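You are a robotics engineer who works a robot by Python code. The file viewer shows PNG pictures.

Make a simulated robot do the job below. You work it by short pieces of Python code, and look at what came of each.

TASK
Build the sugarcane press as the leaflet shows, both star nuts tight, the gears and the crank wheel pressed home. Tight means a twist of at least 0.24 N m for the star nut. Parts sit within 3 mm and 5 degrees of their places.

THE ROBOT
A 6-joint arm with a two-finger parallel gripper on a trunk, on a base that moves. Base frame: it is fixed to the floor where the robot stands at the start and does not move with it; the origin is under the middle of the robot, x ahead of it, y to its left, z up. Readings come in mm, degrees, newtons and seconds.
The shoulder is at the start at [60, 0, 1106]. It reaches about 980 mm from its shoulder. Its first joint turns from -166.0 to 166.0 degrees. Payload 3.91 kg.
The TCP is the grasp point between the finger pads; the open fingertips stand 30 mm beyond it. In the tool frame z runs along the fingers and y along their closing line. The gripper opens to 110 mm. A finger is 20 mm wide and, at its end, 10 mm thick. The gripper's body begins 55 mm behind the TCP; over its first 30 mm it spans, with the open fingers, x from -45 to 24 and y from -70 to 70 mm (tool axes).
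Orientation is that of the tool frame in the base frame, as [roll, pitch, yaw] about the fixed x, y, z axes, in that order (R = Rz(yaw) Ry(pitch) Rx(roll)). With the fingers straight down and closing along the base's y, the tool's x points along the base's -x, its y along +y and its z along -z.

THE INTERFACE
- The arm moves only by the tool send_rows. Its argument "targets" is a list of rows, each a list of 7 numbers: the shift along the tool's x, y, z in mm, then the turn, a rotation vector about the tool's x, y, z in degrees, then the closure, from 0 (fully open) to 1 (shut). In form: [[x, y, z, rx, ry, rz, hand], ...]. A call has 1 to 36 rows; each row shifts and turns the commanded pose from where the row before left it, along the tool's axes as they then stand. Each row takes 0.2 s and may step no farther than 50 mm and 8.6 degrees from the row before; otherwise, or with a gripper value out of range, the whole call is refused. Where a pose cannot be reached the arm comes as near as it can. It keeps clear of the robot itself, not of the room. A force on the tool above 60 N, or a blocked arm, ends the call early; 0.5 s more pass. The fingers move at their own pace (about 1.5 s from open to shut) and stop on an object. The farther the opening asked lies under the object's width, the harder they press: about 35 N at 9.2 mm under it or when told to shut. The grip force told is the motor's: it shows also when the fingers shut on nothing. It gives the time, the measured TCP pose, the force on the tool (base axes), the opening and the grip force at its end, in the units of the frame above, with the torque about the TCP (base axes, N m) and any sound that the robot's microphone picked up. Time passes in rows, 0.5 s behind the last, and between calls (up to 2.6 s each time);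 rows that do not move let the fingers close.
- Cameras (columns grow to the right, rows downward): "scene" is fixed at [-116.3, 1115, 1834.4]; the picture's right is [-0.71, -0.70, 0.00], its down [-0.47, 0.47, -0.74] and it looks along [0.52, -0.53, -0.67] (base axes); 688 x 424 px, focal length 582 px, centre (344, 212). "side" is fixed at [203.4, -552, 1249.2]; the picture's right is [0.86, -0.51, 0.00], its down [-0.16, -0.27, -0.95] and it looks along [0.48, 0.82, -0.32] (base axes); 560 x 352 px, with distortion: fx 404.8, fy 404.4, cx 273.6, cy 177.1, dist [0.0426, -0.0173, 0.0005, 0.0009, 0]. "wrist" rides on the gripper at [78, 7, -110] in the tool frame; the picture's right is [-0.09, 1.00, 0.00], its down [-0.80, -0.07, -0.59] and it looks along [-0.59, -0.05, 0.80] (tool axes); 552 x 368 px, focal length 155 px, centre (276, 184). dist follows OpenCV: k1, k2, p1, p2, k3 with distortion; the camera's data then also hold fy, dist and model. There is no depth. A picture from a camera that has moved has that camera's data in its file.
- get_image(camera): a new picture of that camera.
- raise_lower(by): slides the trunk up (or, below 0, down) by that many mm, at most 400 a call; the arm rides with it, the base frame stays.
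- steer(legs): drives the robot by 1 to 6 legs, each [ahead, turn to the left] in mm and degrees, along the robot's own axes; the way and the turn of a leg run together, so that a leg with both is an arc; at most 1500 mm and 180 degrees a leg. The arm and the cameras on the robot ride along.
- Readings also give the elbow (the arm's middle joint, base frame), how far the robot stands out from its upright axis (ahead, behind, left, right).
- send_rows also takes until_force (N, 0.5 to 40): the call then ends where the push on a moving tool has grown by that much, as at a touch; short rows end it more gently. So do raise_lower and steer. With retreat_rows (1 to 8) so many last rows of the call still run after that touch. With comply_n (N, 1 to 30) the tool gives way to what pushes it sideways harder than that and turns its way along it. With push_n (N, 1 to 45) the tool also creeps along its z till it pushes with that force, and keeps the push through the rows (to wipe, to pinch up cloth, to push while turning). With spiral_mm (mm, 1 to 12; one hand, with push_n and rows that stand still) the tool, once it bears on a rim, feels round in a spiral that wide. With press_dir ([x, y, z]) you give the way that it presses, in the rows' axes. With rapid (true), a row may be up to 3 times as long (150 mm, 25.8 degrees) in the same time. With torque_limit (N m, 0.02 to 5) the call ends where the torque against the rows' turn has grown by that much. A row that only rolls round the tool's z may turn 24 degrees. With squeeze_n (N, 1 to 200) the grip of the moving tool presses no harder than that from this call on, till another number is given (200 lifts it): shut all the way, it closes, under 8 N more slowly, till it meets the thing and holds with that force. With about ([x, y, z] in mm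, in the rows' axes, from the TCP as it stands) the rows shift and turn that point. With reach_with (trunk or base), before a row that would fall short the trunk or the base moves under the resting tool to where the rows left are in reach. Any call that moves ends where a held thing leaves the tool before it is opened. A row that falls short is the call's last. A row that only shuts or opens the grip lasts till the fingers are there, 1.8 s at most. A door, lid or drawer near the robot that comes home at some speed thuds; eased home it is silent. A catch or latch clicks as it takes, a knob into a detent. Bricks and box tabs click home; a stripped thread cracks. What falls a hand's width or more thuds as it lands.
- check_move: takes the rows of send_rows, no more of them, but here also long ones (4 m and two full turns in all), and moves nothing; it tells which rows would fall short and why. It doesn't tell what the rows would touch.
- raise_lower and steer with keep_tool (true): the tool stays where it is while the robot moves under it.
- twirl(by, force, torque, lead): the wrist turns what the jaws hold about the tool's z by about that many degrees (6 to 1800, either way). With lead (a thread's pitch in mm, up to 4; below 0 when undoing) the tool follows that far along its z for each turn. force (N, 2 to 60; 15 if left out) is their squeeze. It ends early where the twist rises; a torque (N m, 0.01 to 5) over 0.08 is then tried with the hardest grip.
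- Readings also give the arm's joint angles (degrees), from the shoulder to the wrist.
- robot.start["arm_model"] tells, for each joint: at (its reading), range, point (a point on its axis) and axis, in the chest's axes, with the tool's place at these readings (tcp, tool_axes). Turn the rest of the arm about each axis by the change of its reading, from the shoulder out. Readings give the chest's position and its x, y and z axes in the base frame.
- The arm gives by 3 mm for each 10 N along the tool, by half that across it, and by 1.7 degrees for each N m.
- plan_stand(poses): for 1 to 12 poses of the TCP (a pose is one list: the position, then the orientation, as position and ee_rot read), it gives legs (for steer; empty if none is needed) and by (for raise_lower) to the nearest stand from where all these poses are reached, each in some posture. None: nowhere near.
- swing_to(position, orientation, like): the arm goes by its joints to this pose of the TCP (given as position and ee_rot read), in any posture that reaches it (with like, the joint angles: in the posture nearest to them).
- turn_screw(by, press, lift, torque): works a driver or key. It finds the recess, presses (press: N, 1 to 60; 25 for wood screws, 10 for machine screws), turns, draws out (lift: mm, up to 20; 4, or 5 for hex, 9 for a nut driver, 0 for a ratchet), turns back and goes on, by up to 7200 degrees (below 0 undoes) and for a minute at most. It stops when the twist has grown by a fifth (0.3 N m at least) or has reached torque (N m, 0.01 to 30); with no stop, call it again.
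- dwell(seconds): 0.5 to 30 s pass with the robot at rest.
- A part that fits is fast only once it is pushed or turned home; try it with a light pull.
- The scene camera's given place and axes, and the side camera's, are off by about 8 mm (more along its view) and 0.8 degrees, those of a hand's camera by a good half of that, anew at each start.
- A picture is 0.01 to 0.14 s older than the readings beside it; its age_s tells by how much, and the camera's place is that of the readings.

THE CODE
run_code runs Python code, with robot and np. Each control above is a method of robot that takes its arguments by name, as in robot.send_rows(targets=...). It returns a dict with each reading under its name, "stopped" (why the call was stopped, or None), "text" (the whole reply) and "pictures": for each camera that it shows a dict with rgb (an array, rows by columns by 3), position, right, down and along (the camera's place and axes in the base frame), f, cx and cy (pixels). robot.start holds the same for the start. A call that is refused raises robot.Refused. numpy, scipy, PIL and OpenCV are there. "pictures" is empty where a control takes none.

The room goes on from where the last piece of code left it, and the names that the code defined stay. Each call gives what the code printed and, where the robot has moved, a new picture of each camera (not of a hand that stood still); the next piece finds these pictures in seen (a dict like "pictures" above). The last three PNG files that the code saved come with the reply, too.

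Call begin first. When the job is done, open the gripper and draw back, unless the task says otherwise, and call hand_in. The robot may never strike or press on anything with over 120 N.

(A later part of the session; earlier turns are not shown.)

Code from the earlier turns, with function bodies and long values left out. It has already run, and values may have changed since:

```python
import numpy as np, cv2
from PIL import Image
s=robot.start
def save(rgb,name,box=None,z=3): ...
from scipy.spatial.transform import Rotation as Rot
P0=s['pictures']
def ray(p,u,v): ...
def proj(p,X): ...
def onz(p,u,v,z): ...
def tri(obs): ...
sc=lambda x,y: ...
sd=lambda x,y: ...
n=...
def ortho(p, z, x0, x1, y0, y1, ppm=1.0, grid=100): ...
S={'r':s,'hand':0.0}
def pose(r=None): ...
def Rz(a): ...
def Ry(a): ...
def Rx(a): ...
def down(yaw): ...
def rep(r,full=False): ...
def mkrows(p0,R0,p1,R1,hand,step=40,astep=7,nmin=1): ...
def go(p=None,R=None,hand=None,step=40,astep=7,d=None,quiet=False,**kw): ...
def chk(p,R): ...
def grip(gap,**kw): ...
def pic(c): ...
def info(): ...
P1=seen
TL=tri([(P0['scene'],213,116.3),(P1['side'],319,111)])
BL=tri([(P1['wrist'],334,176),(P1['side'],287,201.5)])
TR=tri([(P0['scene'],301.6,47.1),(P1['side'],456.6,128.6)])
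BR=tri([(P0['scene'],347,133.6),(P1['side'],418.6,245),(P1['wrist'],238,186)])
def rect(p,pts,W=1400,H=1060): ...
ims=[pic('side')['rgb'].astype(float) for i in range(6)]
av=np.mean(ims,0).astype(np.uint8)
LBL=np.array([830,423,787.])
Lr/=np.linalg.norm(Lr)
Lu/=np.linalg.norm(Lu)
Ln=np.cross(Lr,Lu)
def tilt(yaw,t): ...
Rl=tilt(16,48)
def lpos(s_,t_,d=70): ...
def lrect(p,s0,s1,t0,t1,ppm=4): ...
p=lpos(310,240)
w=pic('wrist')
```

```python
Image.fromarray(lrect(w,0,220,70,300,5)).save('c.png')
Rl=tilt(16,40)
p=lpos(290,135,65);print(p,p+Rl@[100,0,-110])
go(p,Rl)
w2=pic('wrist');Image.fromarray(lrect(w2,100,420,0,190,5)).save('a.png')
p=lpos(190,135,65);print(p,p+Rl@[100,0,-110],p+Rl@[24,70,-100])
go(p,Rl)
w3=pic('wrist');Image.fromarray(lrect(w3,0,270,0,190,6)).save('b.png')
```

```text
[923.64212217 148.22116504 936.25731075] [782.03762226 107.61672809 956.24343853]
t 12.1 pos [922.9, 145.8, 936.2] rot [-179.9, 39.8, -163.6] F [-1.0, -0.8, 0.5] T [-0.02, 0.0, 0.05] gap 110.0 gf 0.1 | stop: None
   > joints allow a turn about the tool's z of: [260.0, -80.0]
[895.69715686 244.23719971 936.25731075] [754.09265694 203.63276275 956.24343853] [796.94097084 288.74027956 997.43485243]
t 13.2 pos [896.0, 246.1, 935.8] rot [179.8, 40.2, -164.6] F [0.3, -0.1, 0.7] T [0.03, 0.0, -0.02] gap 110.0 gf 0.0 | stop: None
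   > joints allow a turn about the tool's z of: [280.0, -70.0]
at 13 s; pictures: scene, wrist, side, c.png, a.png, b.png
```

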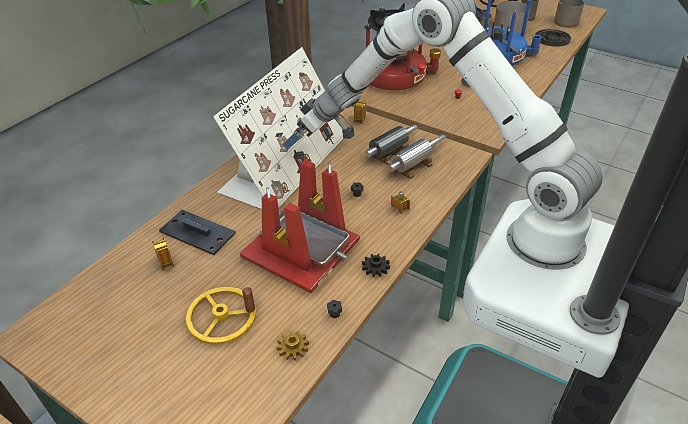

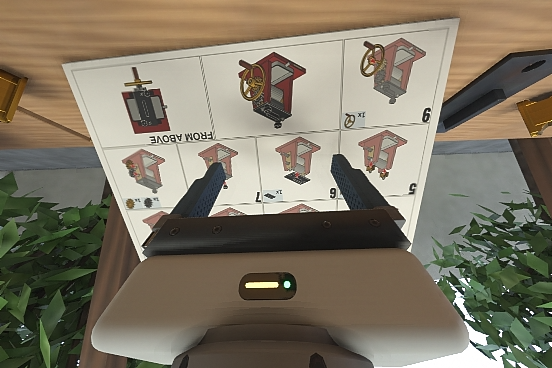

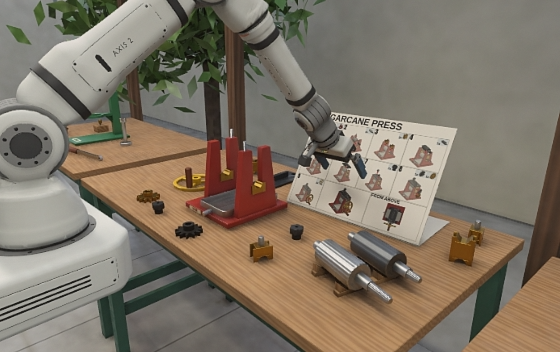

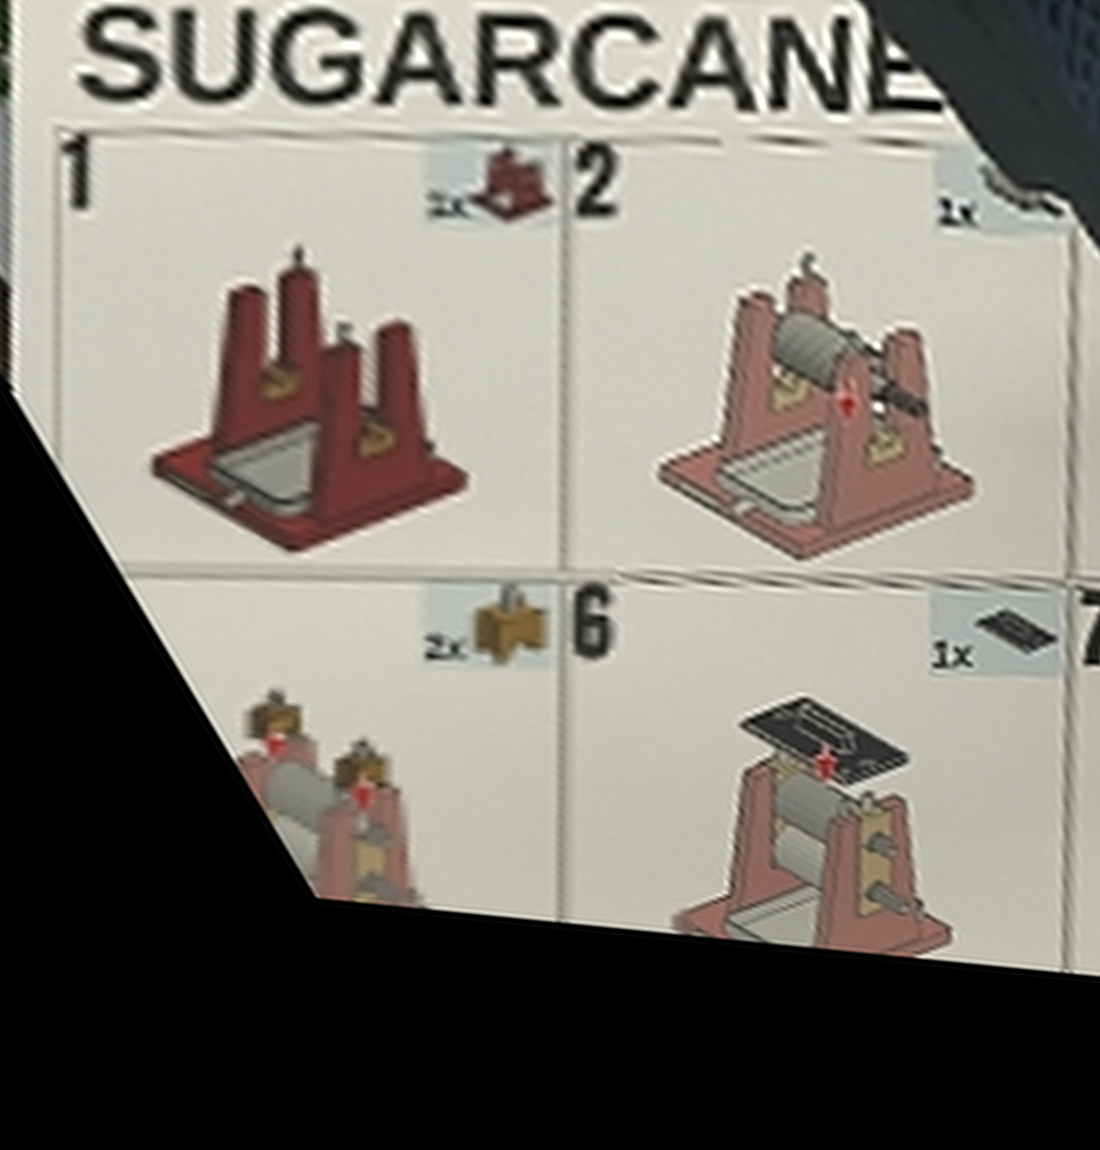

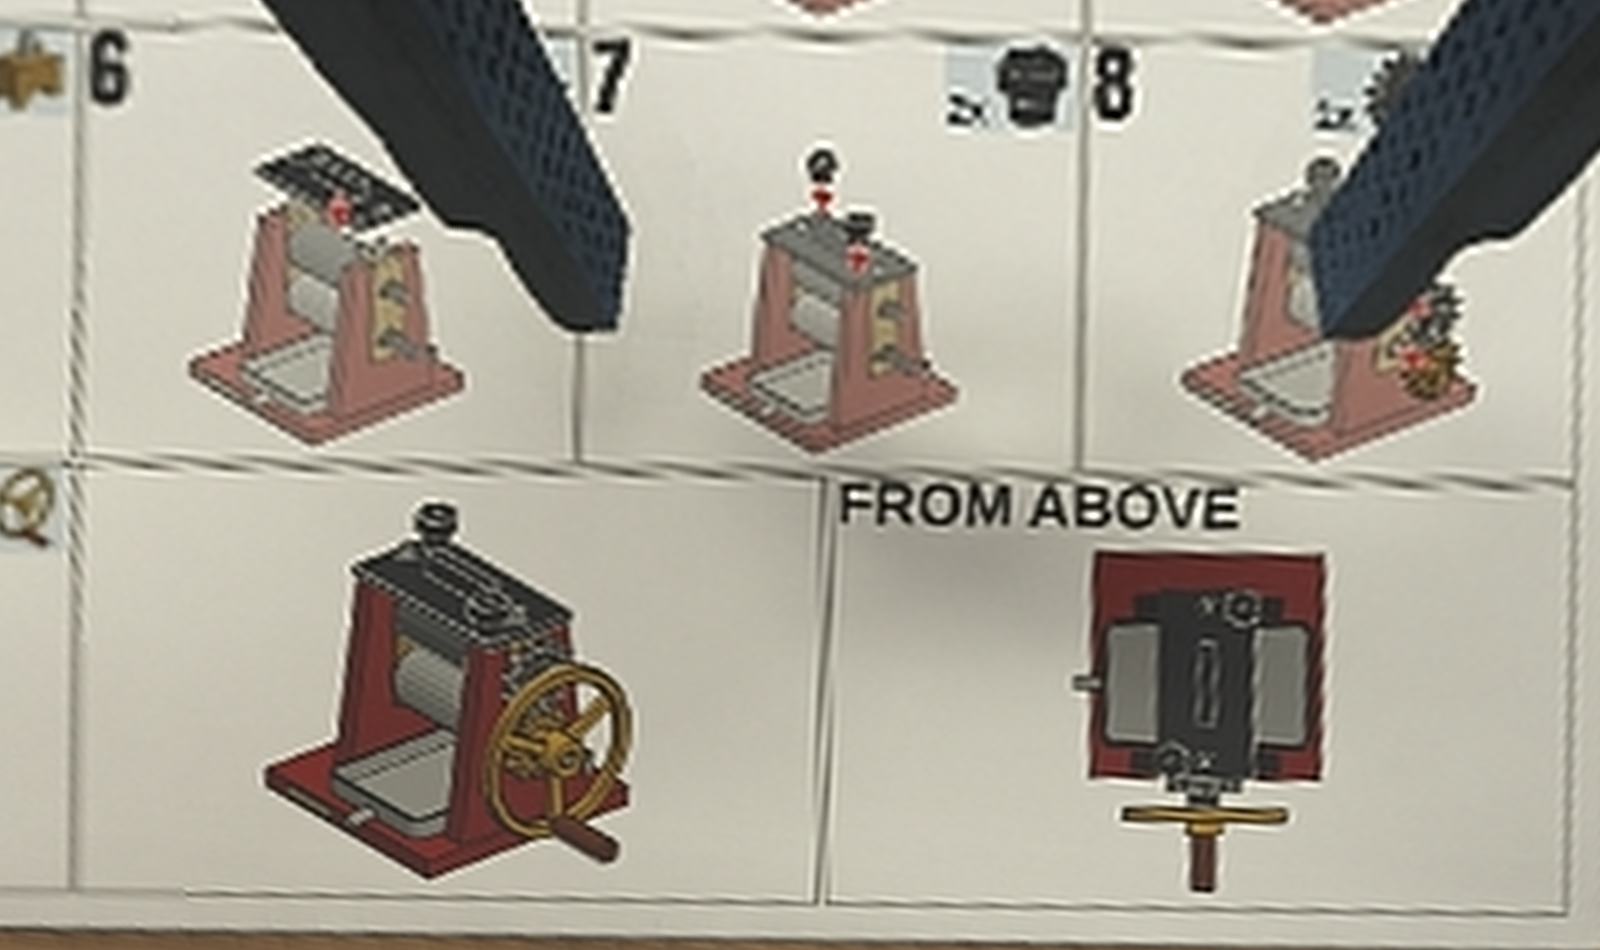

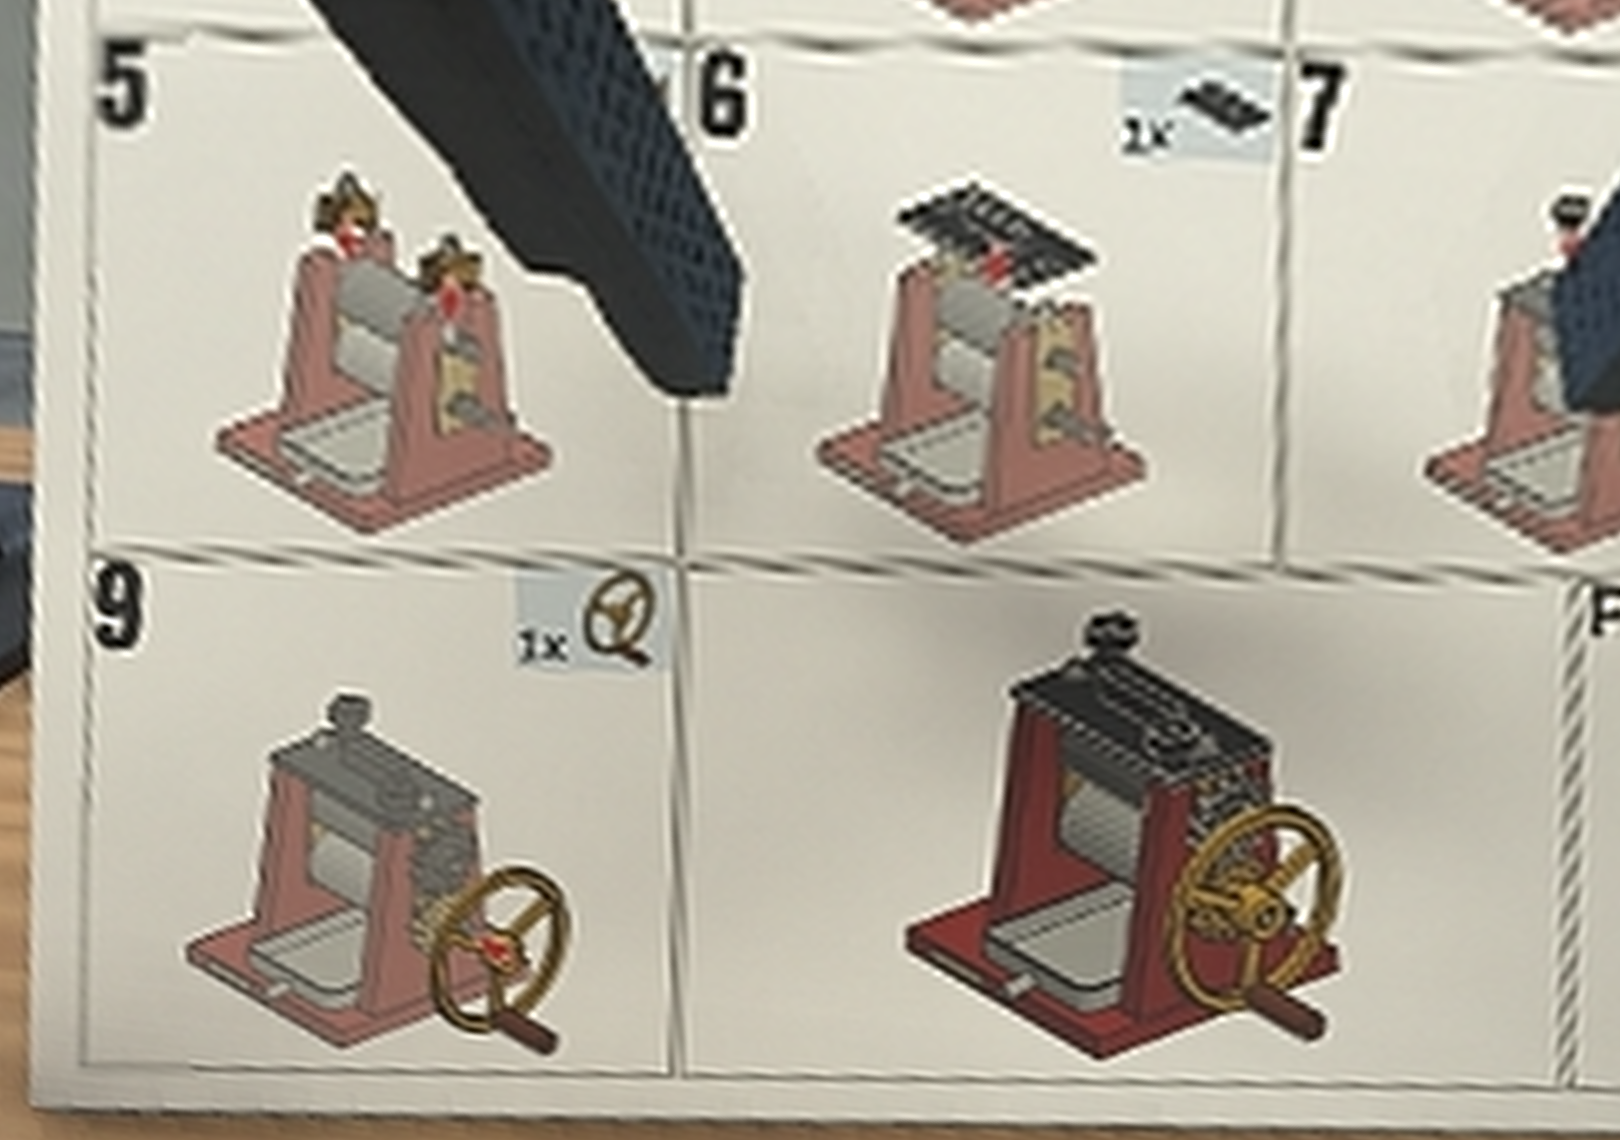

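```python
r=robot.get_image(camera='wrist');print(r['text'])
for i in range(2): rep(robot.dwell(seconds=0.5))
for i in range(3): rep(robot.send_rows(targets=[[0,0,0,0,0,0,0]]))
for i in range(3):
    rep(robot.send_rows(targets=[[0,0,-30,0,0,0,0]]))
    rep(robot.send_rows(targets=[[0,0,30,0,0,0,0]]))
for i in range(2):
    rep(robot.send_rows(targets=[[0,-30,0,0,0,0,0]]))
    rep(robot.dwell(seconds=0.5))
    rep(robot.send_rows(targets=[[0,30,0,0,0,0,0]]))
    rep(robot.dwell(seconds=0.5))
```

```text
taken
t 13.7 pos [895.7, 246.2, 935.7] rot [179.7, 40.2, -164.5] F [0.2, -0.7, -1.0] T [0.01, 0.01, -0.04] gap 110.0 gf 0.0 | stop: None
   > mean force: [0.18, 0.03, -0.46]
t 14.2 pos [895.8, 246.1, 935.6] rot [179.7, 40.2, -164.5] F [-0.1, 0.5, -0.3] T [0.04, -0.01, -0.01] gap 110.0 gf 0.1 | stop: None
   > mean force: [-0.51, -0.26, 0.31]
t 14.5 pos [895.8, 246.2, 935.7] rot [179.7, 40.2, -164.5] F [0.2, 0.4, 0.5] T [0.05, -0.02, -0.02] gap 110.0 gf 0.0 | stop: None
   > mean force: [-0.29, -0.26, -0.46]
   > joints allow a turn about the tool's z of: [280.0, -70.0]
t 14.8 pos [895.8, 246.2, 935.7] rot [179.7, 40.2, -164.5] F [-0.2, 0.4, -0.8] T [-0.01, -0.02, 0.01] gap 110.0 gf 0.0 | stop: None
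   > mean force: [-0.43, 0.21, 0.12]
   > joints allow a turn about the tool's z of: [280.0, -70.0]
t 15.1 pos [895.8, 246.2, 935.7] rot [179.7, 40.2, -164.5] F [0.1, 0.2, 1.0] T [0.01, 0.04, -0.06] gap 110.0 gf 0.1 | stop: None
   > mean force: [0.01, 0.23, -0.31]
   > joints allow a turn about the tool's z of: [280.0, -70.0]
t 16.0 pos [876.3, 239.8, 959.9] rot [179.7, 40.2, -164.5] F [0.1, 0.3, 1.0] T [0.01, 0.01, -0.01] gap 110.0 gf 0.0 | stop: None
   > joints allow a turn about the tool's z of: [280.0, -70.0]
t 16.7 pos [896.5, 245.0, 936.7] rot [179.7, 40.2, -164.5] F [1.0, 0.7, -0.6] T [-0.01, -0.02, 0.0] gap 110.0 gf 0.1 | stop: None
   > joints allow a turn about the tool's z of: [280.0, -70.0]
t 17.6 pos [877.1, 239.7, 959.4] rot [179.7, 40.2, -164.5] F [0.5, -0.6, 0.4] T [-0.02, -0.03, 0.0] gap 110.0 gf 0.0 | stop: None
   > joints allow a turn about the tool's z of: [270.0, -70.0]
t 18.2 pos [895.9, 245.7, 937.0] rot [179.7, 40.3, -164.5] F [0.4, 0.4, 1.2] T [0.0, 0.0, 0.02] gap 110.0 gf 0.1 | stop: None
   > joints allow a turn about the tool's z of: [280.0, -70.0]
t 19.1 pos [876.2, 240.7, 960.5] rot [179.7, 40.3, -164.5] F [0.3, -0.3, 0.3] T [-0.02, 0.03, 0.01] gap 110.0 gf 0.0 | stop: None
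   > joints allow a turn about the tool's z of: [280.0, -70.0]
t 19.9 pos [895.3, 244.7, 937.1] rot [179.7, 40.2, -164.5] F [-0.3, 0.6, 0.2] T [0.01, -0.01, 0.0] gap 110.0 gf 0.2 | stop: None
   > joints allow a turn about the tool's z of: [280.0, -70.0]
t 20.5 pos [903.1, 216.4, 935.1] rot [179.8, 40.1, -164.3] F [-0.2, -0.3, 0.6] T [-0.02, 0.0, 0.0] gap 110.0 gf 0.2 | stop: None
   > joints allow a turn about the tool's z of: [270.0, -80.0]
t 21.0 pos [903.5, 216.1, 935.0] rot [179.8, 40.1, -164.4] F [-0.5, 0.1, -0.3] T [0.01, 0.01, -0.02] gap 110.0 gf 0.1 | stop: None
   > mean force: [0.1, -0.11, -0.47]
t 21.7 pos [894.5, 245.1, 936.4] rot [179.7, 40.2, -164.5] F [0.7, -1.2, -0.7] T [0.03, 0.01, 0.0] gap 110.0 gf 0.0 | stop: None
   > joints allow a turn about the tool's z of: [280.0, -70.0]
t 22.2 pos [894.0, 246.1, 937.2] rot [179.7, 40.2, -164.4] F [-0.8, 0.0, 0.3] T [0.0, -0.03, 0.04] gap 110.0 gf 0.1 | stop: None
   > mean force: [-0.8, 0.35, -0.02]
t 22.9 pos [902.8, 218.0, 935.5] rot [179.7, 40.2, -164.3] F [0.2, -0.1, 0.4] T [-0.02, 0.01, 0.0] gap 110.0 gf 0.2 | stop: None
   > joints allow a turn about the tool's z of: [270.0, -80.0]
t 23.4 pos [904.2, 216.8, 937.0] rot [179.7, 40.2, -164.4] F [0.4, 0.2, 0.0] T [-0.01, 0.01, 0.01] gap 110.0 gf 0.0 | stop: None
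   > mean force: [0.1, 0.3, -0.14]
t 24.3 pos [895.2, 245.0, 935.9] rot [179.8, 40.2, -164.4] F [0.5, 0.3, 0.4] T [-0.01, 0.02, -0.03] gap 110.0 gf 0.0 | stop: None
   > joints allow a turn about the tool's z of: [280.0, -70.0]
t 24.8 pos [895.3, 244.7, 935.6] rot [179.7, 40.2, -164.4] F [0.8, 0.6, 0.4] T [0.01, 0.0, 0.01] gap 110.0 gf 0.1 | stop: None
   > mean force: [-0.28, -0.05, 0.11]
at 25 s; pictures: scene, wrist, side
```

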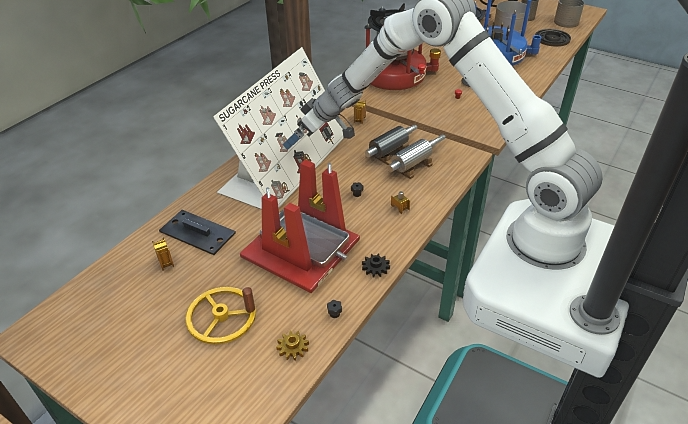

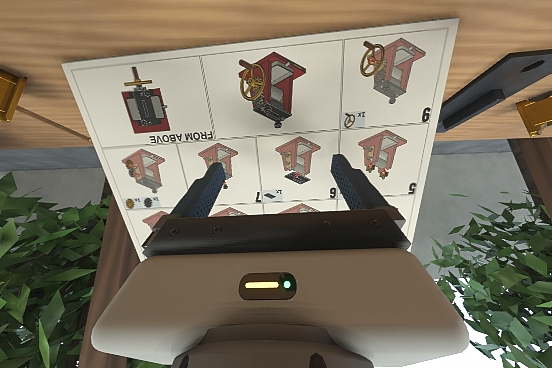

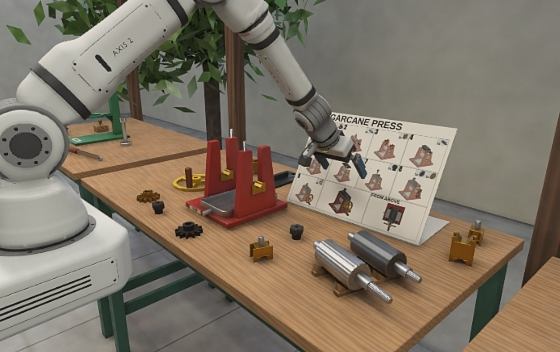

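```python
def meas(r=None):
    r=r or S['r']
    return np.array(r['position'],float),Rot.from_euler('xyz',r['ee_rot'],degrees=True).as_matrix()
def resync():
    S['p'],S['R']=meas();S['P']=0.36
resync()
def pose(): return S['p'].copy(),S['R'].copy()
def run(rows,quiet=False,contact=False,**kw):
    p,R=pose();dist=0
    for w_ in rows:
        p=p+R@np.array(w_[:3]);R=R@Rot.from_rotvec(w_[3:6],degrees=True).as_matrix();dist+=np.linalg.norm(w_[:3])+2*np.linalg.norm(w_[3:6])
    r=robot.send_rows(targets=[[float(x) for x in w_] for w_ in rows],**kw)
    S['hand']=float(rows[-1][6])
    if quiet and not r['stopped']:
        S['r']=r
        if r.get('pictures'): S['pics']=r['pictures']
    else: rep(r)
    pm,Rm=meas(r)
    if r['stopped'] or any(k in kw for k in('push_n','comply_n','about','reach_with')): resync()
    elif contact: S['p'],S['R']=p,R
    elif np.linalg.norm(pm-p)>3.5:
        print('  (off by',(pm-p).round(1),')');resync()
    else:
        Pv=S['P']+(0.004*dist)**2+0.01;K=Pv/(Pv+0.36) if dist>0.3 else 0
        S['p']=p+K*(pm-p);S['P']=(1-K)*Pv
        S['R']=R@Rot.from_rotvec(0.7*Rot.from_matrix(R.T@Rm).as_rotvec()).as_matrix()
    return r
def rep(r,full=False):
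    S['r']=r
    if r.get('pictures'): S['pics']=r['pictures']
    if full: print(r['text'])
    else:
        print('t',r['clock'],'pos',r['position'],'rot',r['ee_rot'],'F',r['ft_force'],'T',r['wrist_torque'],'gap',r['finger_gap'],'gf',r['gripper_force'],'| stop:',r['stopped'])
        known=('clock','position','ee_rot','ft_force','wrist_torque','finger_gap','gripper_force','joint angles','elbow','trunk travel','robot x','stands out','chest','joints allow')
        for l in r['text'].split('\n'):
            if l.strip() and not l.startswith(known) and l!=r['stopped']: print('   >',l)
    return r
def go(p=None,R=None,hand=None,step=40,astep=7,d=None,quiet=False,**kw):
    p0,R0=pose()
    if hand is not None: S['hand']=hand
    p1=p0 if p is None else np.array(p,float)
    if d is not None: p1=p1+np.array(d,float)
    R1=R0 if R is None else R
    rows=mkrows(p0,R0,p1,R1,S['hand'],step,astep)
    for i in range(0,len(rows),36):
        r=run(rows[i:i+36],quiet=quiet,**kw)
        if r['stopped']: break
    return r
def grip(gap,**kw):
    h=float(np.clip(1-gap/110,0,1))
    return run([[0,0,0,0,0,0,h]]*2,**kw)
V=[]
def snap(tag='',n=2,settle=True):
    if settle:
        r=robot.dwell(seconds=0.5);S['r']=r
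    ps=[pic('wrist') for i in range(n)]
    w=dict(ps[-1]);w['rgb']=np.mean([q['rgb'] for q in ps],0).round().astype(np.uint8)
    pm,Rm=meas();w['pm']=pm;w['Rm']=Rm;w['pf']=S['p'].copy();w['tag']=tag
    V.append(w);return w
Rl=tilt(16,45)
c=lpos(260,200,110)
go(c,Rl,quiet=True);snap('L')
for roll,dd,ti in [(-55,[0,-30,0],45),(0,[0,-80,-40],25),(50,[0,30,0],45),(100,[0,-30,20],45),(145,[10,0,-20],35),(180,[10,0,-20],45),(180,[-60,-40,50],55),(90,[-50,0,40],30),(0,[-30,0,80],50)]:
    R=tilt(16,ti)@Rz(roll)
    r=go(c+dd,R)
    if r['stopped']: break
    snap('L')
info()
def mont(L,nc=3,z=1):
    ims=[w['rgb'] if isinstance(w,dict) else w for w in L]
    while len(ims)%nc: ims.append(ims[0]*0)
    a=np.vstack([np.hstack(ims[i:i+nc]) for i in range(0,len(ims),nc)])
    return a if z==1 else cv2.resize(a,None,fx=z,fy=z,interpolation=cv2.INTER_CUBIC)
Image.fromarray(mont(V)).save('a.png')
```

```text
t 28.4 pos [908.2, 144.3, 1016.5] rot [-140.9, 24.1, -100.5] F [0.4, -0.5, 0.2] T [0.0, 0.01, 0.03] gap 110.0 gf 0.0 | stop: None
t 31.1 pos [911.3, 96.4, 975.9] rot [-179.7, 24.8, -164.0] F [0.0, -0.8, -1.3] T [-0.02, 0.02, -0.02] gap 110.0 gf 0.1 | stop: None
t 33.7 pos [911.2, 204.4, 1013.2] rot [142.6, 27.2, 136.8] F [-0.3, 0.0, 0.0] T [0.01, 0.0, 0.03] gap 110.0 gf 0.0 | stop: None
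t 36.3 pos [908.8, 145.7, 1036.2] rot [135.6, -7.2, 99.0] F [0.0, -0.6, -0.5] T [-0.03, 0.04, 0.01] gap 110.0 gf 0.1 | stop: None
t 38.6 pos [921.1, 175.6, 996.2] rot [158.0, -28.0, 56.3] F [0.3, 0.9, -0.4] T [0.04, -0.01, 0.01] gap 110.0 gf 0.0 | stop: None
t 40.8 pos [918.6, 175.4, 996.5] rot [-180.0, -45.2, 16.1] F [0.1, 0.1, -0.2] T [0.03, -0.01, 0.0] gap 110.0 gf 0.2 | stop: None
t 42.3 pos [850.3, 135.9, 1063.9] rot [-180.0, -55.0, 16.2] F [-0.2, -0.5, -0.1] T [0.04, 0.0, -0.02] gap 110.0 gf 0.1 | stop: None
t 46.1 pos [860.0, 176.3, 1055.9] rot [149.7, 0.0, 106.2] F [-0.2, 0.0, 0.4] T [-0.01, 0.04, -0.01] gap 110.0 gf 0.0 | stop: None
t 49.8 pos [880.1, 176.1, 1094.7] rot [179.7, 49.7, -164.5] F [-0.9, -0.1, 0.0] T [0.03, 0.03, -0.02] gap 110.0 gf 0.0 | stop: None
{'joint angles': [18.8, 29.4, 0.0, 100.3, 81.1, 16.3, -94.7], 'elbow': [422.2, 159.5, 1434.7], 'trunk travel left (down, up)': [-531.0, 79.0], 'robot x, y, heading': [135.5, 173.4, 13.3], 'chest position': [135.8, 171.6, 1105.2], 'stands out': [757.0, 260.0, 263.0, 263.0]}
at 50 s; pictures: scene, wrist, side, a.png
```

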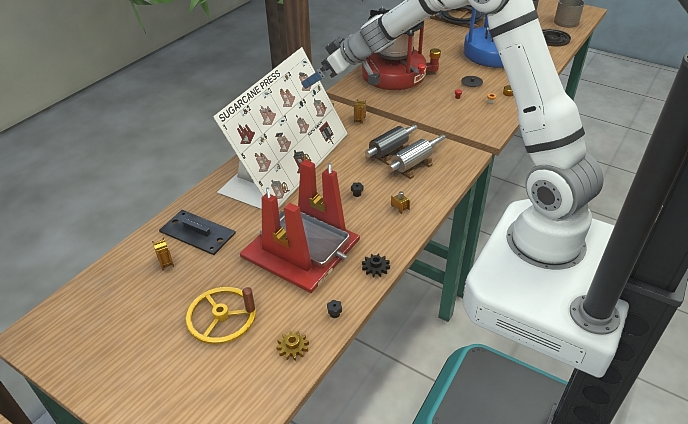

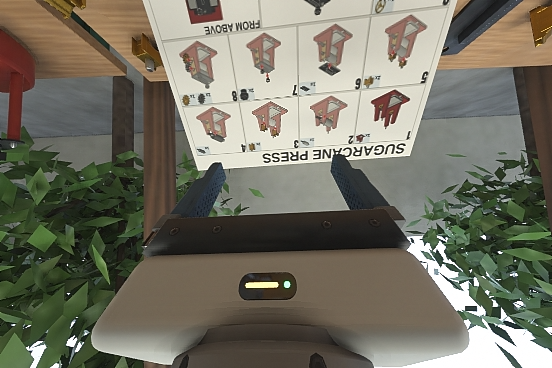

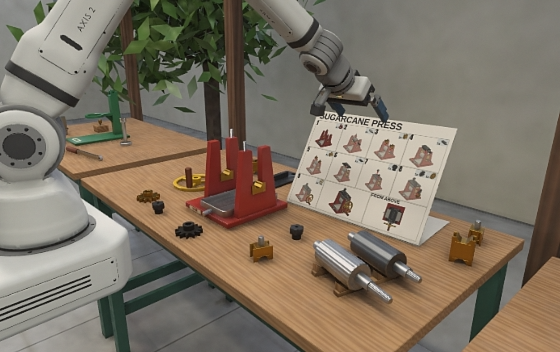

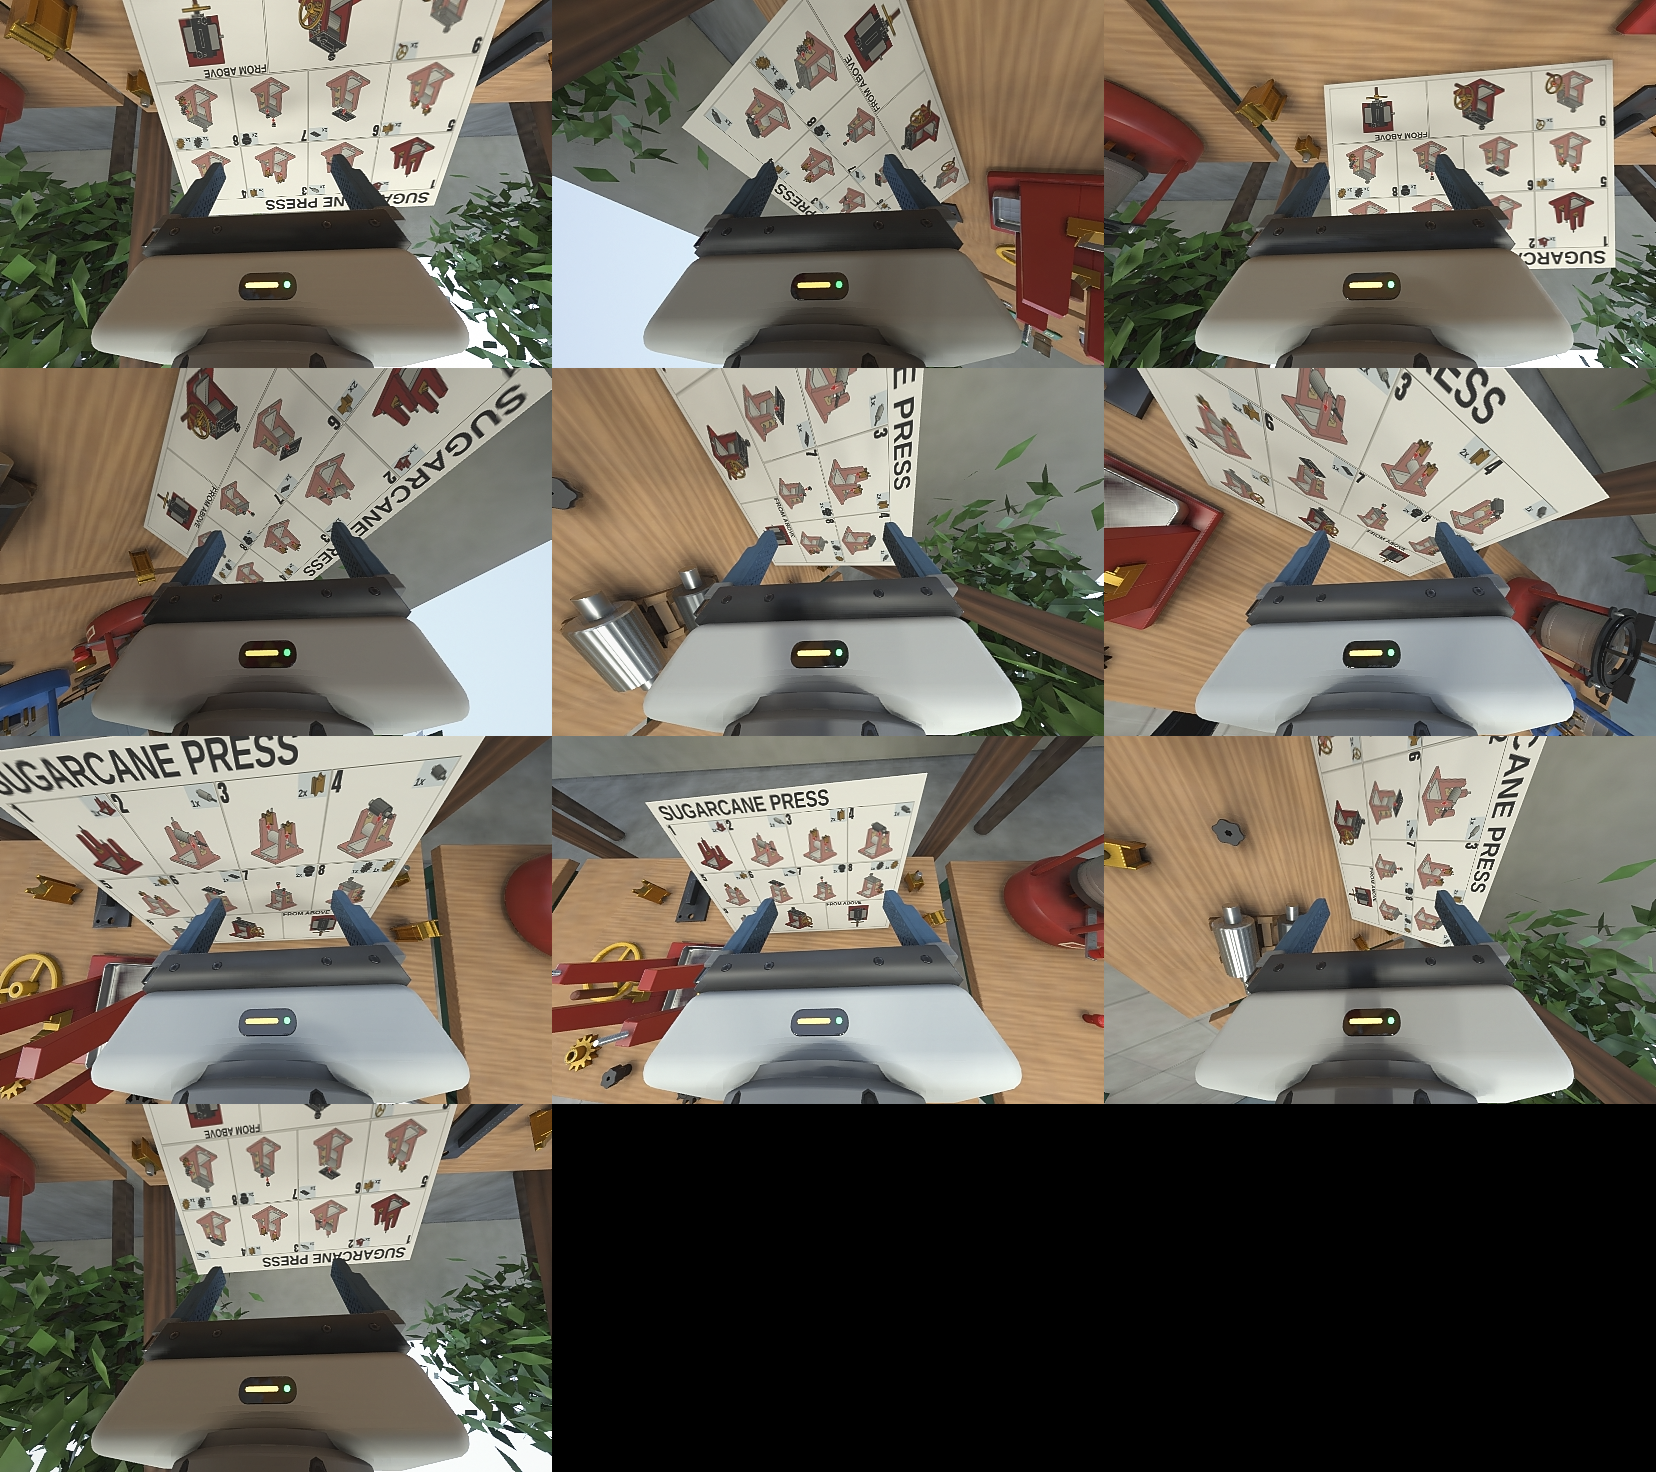

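```python
from scipy.optimize import least_squares
# nominal mount
t0=np.mean([w['Rm'].T@(w['position']-w['pm']) for w in V],0)
C0=Rot.from_matrix(np.array([w['Rm'].T@np.c_[w['right'],w['down'],w['along']] for w in V])).mean().as_matrix()
print(t0,C0.round(4),np.std([w['Rm'].T@(w['position']-w['pm']) for w in V],0))
MT={'t':t0.copy(),'C':C0.copy(),'f':154.9}
def cam(w,dp=None,dr=None,M=None):
    M=M or MT
    R=np.c_[w['right'],w['down'],w['along']]@C0.T
    R=Rot.from_matrix(R).as_matrix()
    p=w.get('pc',(w['pm']+w['pf'])/2)
    if 'Rc' in w: R=w['Rc']
    if dp is not None: p=p+dp
    if dr is not None: R=Rot.from_rotvec(dr,degrees=True).as_matrix()@R
    C=R@M['C']
    return {'rgb':w['rgb'],'position':p+R@M['t'],'right':C[:,0],'down':C[:,1],'along':C[:,2],'f':M['f'],'cx':275.5,'cy':183.5}
gm=np.full((368,552),255,np.uint8)
cv2.fillPoly(gm,[np.array([(85,368),(85,325),(138,245),(168,208),(208,158),(229,158),(229,185),(216,212),(345,207),(328,175),(328,150),(347,150),(392,203),(404,205),(412,240),(474,325),(474,368)])],0)
def lr2(c,O,ppm=2,W=440,H=320):
    uu,vv=np.meshgrid(np.arange(W*ppm),np.arange(H*ppm))
    X=O[0]+np.outer(uu.ravel()/ppm-10,O[1])+np.outer(310-vv.ravel()/ppm,O[2])
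    q=proj(c,X).astype(np.float32);q[(X-c['position'])@c['along']<10]=-99
    mx,my=q[:,0].reshape(H*ppm,-1),q[:,1].reshape(H*ppm,-1)
    g=cv2.remap(cv2.cvtColor(c['rgb'],cv2.COLOR_RGB2GRAY),mx,my,cv2.INTER_CUBIC)
    m=cv2.remap(gm,mx,my,cv2.INTER_NEAREST)
    return g,m
O=[LBL.copy(),Lr.copy(),Lu.copy()]
dP=np.zeros((len(V),6))
def sub(res,x,y):
    if 0<x<res.shape[1]-1 and 0<y<res.shape[0]-1:
        a,b,c_=res[y,x-1:x+2];dx=(a-c_)/(2*(a-2*b+c_));a,b,c_=res[y-1:y+2,x];dy=(a-c_)/(2*(a-2*b+c_));return x+dx,y+dy
for it,sr in enumerate([36,10,6]):
    cams=[cam(w,dP[i,:3],dP[i,3:]) for i,w in enumerate(V)]
    G=[lr2(c,O) for c in cams];G=[(cv2.GaussianBlur(g,(0,0),2),m) for g,m in G]
    pts=[];obs=[];h=26
    for ref in (9,2):
        mk=cv2.erode(G[ref][1],np.ones((2*h+3,2*h+3)));mk[:60]=0;mk[-60:]=0;mk[:,:64]=0;mk[:,-70:]=0
        if ref==2: mk[:430]=0
        for u,v in cv2.goodFeaturesToTrack(G[ref][0],45 if ref==9 else 15,0.03,36,mask=mk,blockSize=15).reshape(-1,2).astype(int):
            T=G[ref][0][v-h:v+h+1,u-h:u+h+1];o=[]
            for i,(g,m) in enumerate(G):
                x0,y0=max(u-h-sr,0),max(v-h-sr,0)
                res=cv2.matchTemplate(g[y0:v+h+sr+1,x0:u+h+sr+1],T,cv2.TM_CCOEFF_NORMED)
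                _,mx,_,(x,y)=cv2.minMaxLoc(res);q=sub(res,x,y)
                if mx<.88 or q is None or m[y0+y:y0+y+2*h+1,x0+x:x0+x+2*h+1].min()==0: continue
                X=O[0]+((x0+q[0]+h)/2-10)*O[1]+(310-(y0+q[1]+h)/2)*O[2]
                o.append((len(pts),i,*proj(cams[i],X)[0]))
            if len(o)>=3: obs+=o;pts.append((u/2-10,310-v/2))
    obs=np.array(obs);pts=np.array(pts);n=len(V)
    def unpack(x):
        M={'t':t0+x[:3],'C':C0@Rot.from_rotvec(x[3:6],degrees=True).as_matrix(),'f':154.9+x[6]}
        Rr=Rot.from_rotvec(x[8]*Lr+x[9]*Lu,degrees=True).as_matrix()
        return M,[LBL+x[7]*Ln,Rr@Lr,Rr@Lu],x[10:10+6*n].reshape(n,6),x[10+6*n:].reshape(-1,2)
    def fres(x):
        M,O_,d,pp=unpack(x);X=O_[0]+pp[:,:1]*O_[1]+pp[:,1:]*O_[2];out=[]
        for i in range(n):
            o=obs[obs[:,1]==i]
            if len(o): out.append(((proj(cam(V[i],d[i,:3],d[i,3:],M),X[o[:,0].astype(int)])-o[:,2:])/0.3).ravel())
        return np.r_[np.concatenate(out),d[:,:3].ravel()/0.5,d[:,3:].ravel()/0.06,x[:3]/5,x[3:6]/1,x[6]/0.5]
    x=np.r_[np.zeros(10+6*n) if it==0 else x[:10+6*n],pts.ravel()]
    sol=least_squares(fres,x,loss='soft_l1',max_nfev=30);x=sol.x
    M,O,dP,pp=unpack(x);MT.update(M)
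    e=fres(x)[:2*len(obs)]*.3
    print(len(pts),len(obs),'rms',e.std().round(3),np.median(abs(e)).round(3),x[:10].round(2))
print(dP.round(2));print(np.sqrt(np.diag(np.linalg.inv(sol.jac.T@sol.jac)))[:10].round(2));print(MT)
```

```text
[  77.97020534    5.84204756 -109.20962052] [[-8.800e-02 -8.011e-01 -5.921e-01]
 [ 9.961e-01 -7.030e-02 -5.290e-02]
 [ 7.000e-04 -5.944e-01  8.041e-01]] [1.2860252  0.94045214 0.72940693]
60 427 rms 0.05 0.028 [ 3.    1.87  0.57 -0.28 -0.48 -0.61 -0.08 -4.68  0.7  -0.48]
Traceback (most recent call last):
  File "code10", line 61, in <module>
    x=np.r_[np.zeros(10+6*n) if it==0 else x[:10+6*n],pts.ravel()]
                                           ~^^^^^^^^^
TypeError: 'int' object is not subscriptable
at 50 s; pictures: none, as the robot has not moved
```

```python
tn=np.array([78,6.9,-110.])
def fixpc(w):
    R=Rot.from_matrix(np.c_[w['right'],w['down'],w['along']]@C0.T).as_matrix()
    R=Rot.from_matrix(np.array([R,w['Rm']])).mean().as_matrix()
    w['Rc']=R;w['pc']=(w['pm']+w['pf']+(w['position']-R@tn))/3
for w in V: fixpc(w)
t0=tn.copy()
xx=np.r_[np.zeros(10+6*n),pts.ravel()]
def fres(x):
    M,O_,d,pp=unpack(x);X=O_[0]+pp[:,:1]*O_[1]+pp[:,1:]*O_[2];out=[]
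    for i in range(n):
        o=obs[obs[:,1]==i]
        if len(o): out.append(((proj(cam(V[i],d[i,:3],d[i,3:],M),X[o[:,0].astype(int)])-o[:,2:])/0.15).ravel())
    return np.r_[np.concatenate(out),d[:,:3].ravel()/0.35,d[:,3:].ravel()/0.05,x[:3]/5,x[3:6]/1,x[6]/0.3]
dP_=dP.copy()
n=len(V)
sol=least_squares(fres,xx,loss='soft_l1',max_nfev=40);xx=sol.x
M,O,dP,pp=unpack(xx);MT.update(M)
e=fres(xx)[:2*len(obs)]*.15
print(e.std(),xx[:10].round(2));print(dP.round(2));print(np.sqrt(np.diag(np.linalg.inv(sol.jac.T@sol.jac)))[:10].round(2));print(MT)
# check with the fingers
ct={'position':MT['t'],'right':MT['C'][:,0],'down':MT['C'][:,1],'along':MT['C'][:,2],'f':MT['f'],'cx':275.5,'cy':183.5}
def overlay(c,segs,box=None,z=4,col=(0,255,0),img=None):
    box=box or (0,0,c['rgb'].shape[1],c['rgb'].shape[0])
    a=img if img is not None else cv2.resize(c['rgb'][box[1]:box[3],box[0]:box[2]],None,fx=z,fy=z,interpolation=cv2.INTER_CUBIC)
    for sg in segs:
        sg=np.atleast_2d(np.array(sg,float))
        if ((sg-c['position'])@c['along']).min()<5: continue
        q=(proj(c,sg)-box[:2]+.5)*z-.5
        if len(q)==1: cv2.drawMarker(a,tuple(int(round(t)) for t in q[0]),col,cv2.MARKER_CROSS,9,1)
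        else: cv2.polylines(a,[(q*16).round().astype(np.int32)],False,col,1,cv2.LINE_AA,4)
    return a
ct['rgb']=V[2]['rgb']
segs=[[(10,sg*55,-20),(10,sg*55,30),(-10,sg*55,30),(-10,sg*55,-20)] for sg in(1,-1)]+[[(10,sg*55,30),(10,sg*65,30),(10,sg*65,0)] for sg in (1,-1)]
Image.fromarray(overlay(ct,segs,(160,130,410,240),6)).save('a.png')
```

```text
0.03844392557202811 [ 3.06  0.89  1.2  -0.28 -0.42 -0.69 -0.05 -4.89  0.73 -0.47]
[[-0.13  0.31  0.31  0.    0.01  0.01]
 [ 0.47  0.08 -0.12  0.02 -0.01 -0.  ]
 [ 0.19 -0.4  -0.37 -0.01 -0.   -0.02]
 [-0.25  0.32  0.79 -0.02  0.01  0.  ]
 [-0.49  0.53  0.25  0.04  0.01  0.01]
 [-0.41  0.15  0.02  0.04  0.01  0.01]
 [-0.12 -0.14 -0.55 -0.01  0.01  0.03]
 [ 0.55 -0.16 -0.09 -0.05 -0.01 -0.06]
 [ 0.22 -0.14  0.16 -0.02 -0.03 -0.03]
 [ 0.07 -0.76 -0.19 -0.02 -0.01  0.  ]]
[0.36 0.29 1.05 0.03 0.09 0.12 0.12 1.33 0.04 0.06]
{'t': array([  81.05902793,    7.78882725, -108.79962206]), 'C': array([[-0.08273752, -0.79918241, -0.59536709],
       [ 0.9964768 , -0.05811336, -0.06047167],
       [ 0.01372912, -0.59827277,  0.80117489]]), 'f': np.float64(154.85330554672652)}
at 50 s; pictures: a.png
```

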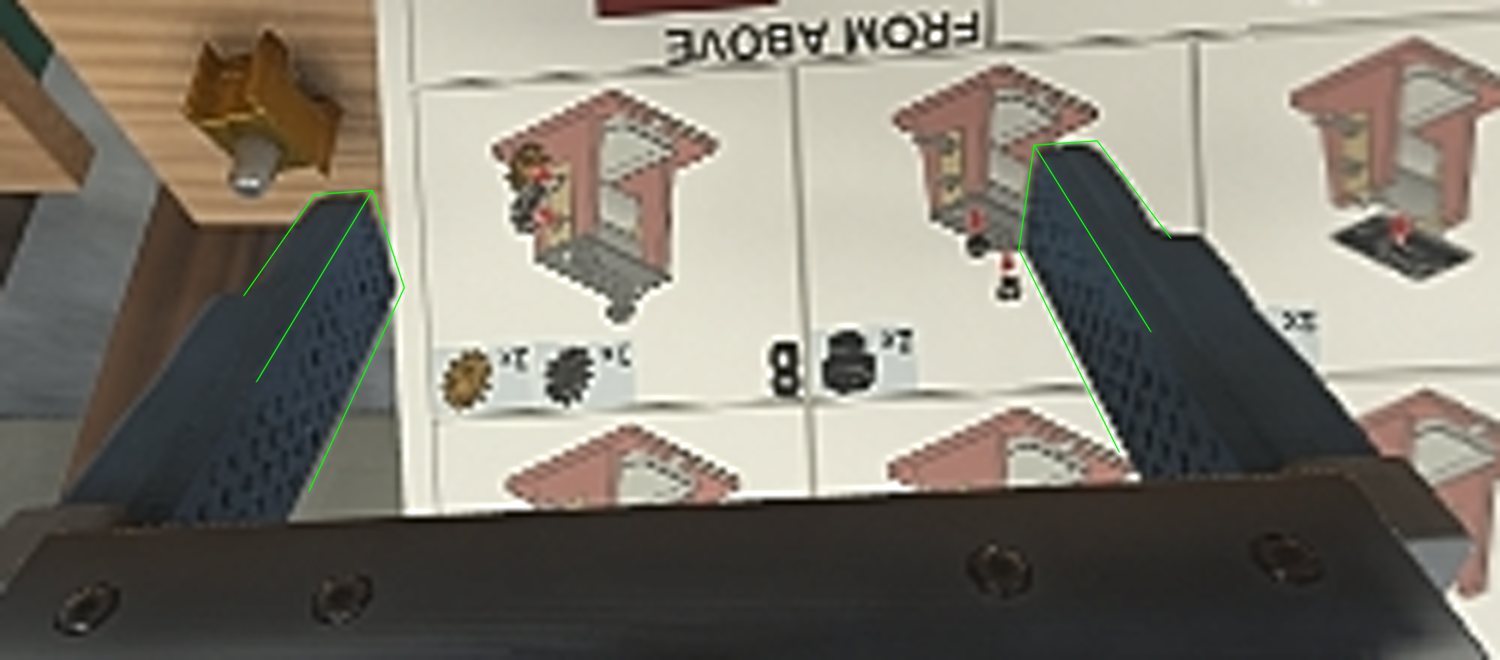

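```python
def snap(tag='',n=2,settle=True):
    if settle:
        r=robot.dwell(seconds=0.5);S['r']=r
    ps=[pic('wrist') for i in range(n)]
    w=dict(ps[-1]);w['rgb']=np.mean([q['rgb'] for q in ps],0).round().astype(np.uint8)
    pm,Rm=meas();w['pm']=pm;w['Rm']=Rm;w['pf']=S['p'].copy();w['tag']=tag
    fixpc(w);V.append(w)
    c=cam(w);c['i']=len(V)-1;c['tcp']=w['pc'];c['R']=w['Rc'];CV[c['i']]=c
    return c
CV={}
FC=np.array([683,448,0.]);FY=12.3
def F(a,l,z): return np.array([FC[0],FC[1],0])+Rz(FY)@np.array([a,l,z],float)
def Fi(X): return (np.array(X,float)-[FC[0],FC[1],0])@Rz(FY)
go(F(0,-200,1110),down(FY),quiet=True)
L=[]
for a,l,z,yaw in [(60,-80,1070,0),(60,80,1070,0),(-40,0,1070,0),(130,0,1070,0),(0,-110,1070,90),(0,0,1070,90),(0,140,1070,90)]:
    r=go(F(a,l,z),down(FY+yaw),quiet=True)
    if r['stopped']: break
    L.append(snap('F'))
print([c['i'] for c in L]);info()
Image.fromarray(mont([c['rgb'][:260] for c in L],3)).save('a.png')
```

```text
[10, 11, 12, 13, 14, 15, 16]
{'joint angles': [-27.9, 35.2, 0.0, 82.0, 0.0, 62.8, -61.0], 'elbow': [391.8, 355.8, 1411.3], 'trunk travel left (down, up)': [-531.0, 79.0], 'robot x, y, heading': [135.5, 173.4, 13.3], 'chest position': [135.8, 171.7, 1105.2], 'stands out': [668.0, 260.0, 338.0, 263.0]}
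at 67 s; pictures: scene, wrist, side, a.png
```

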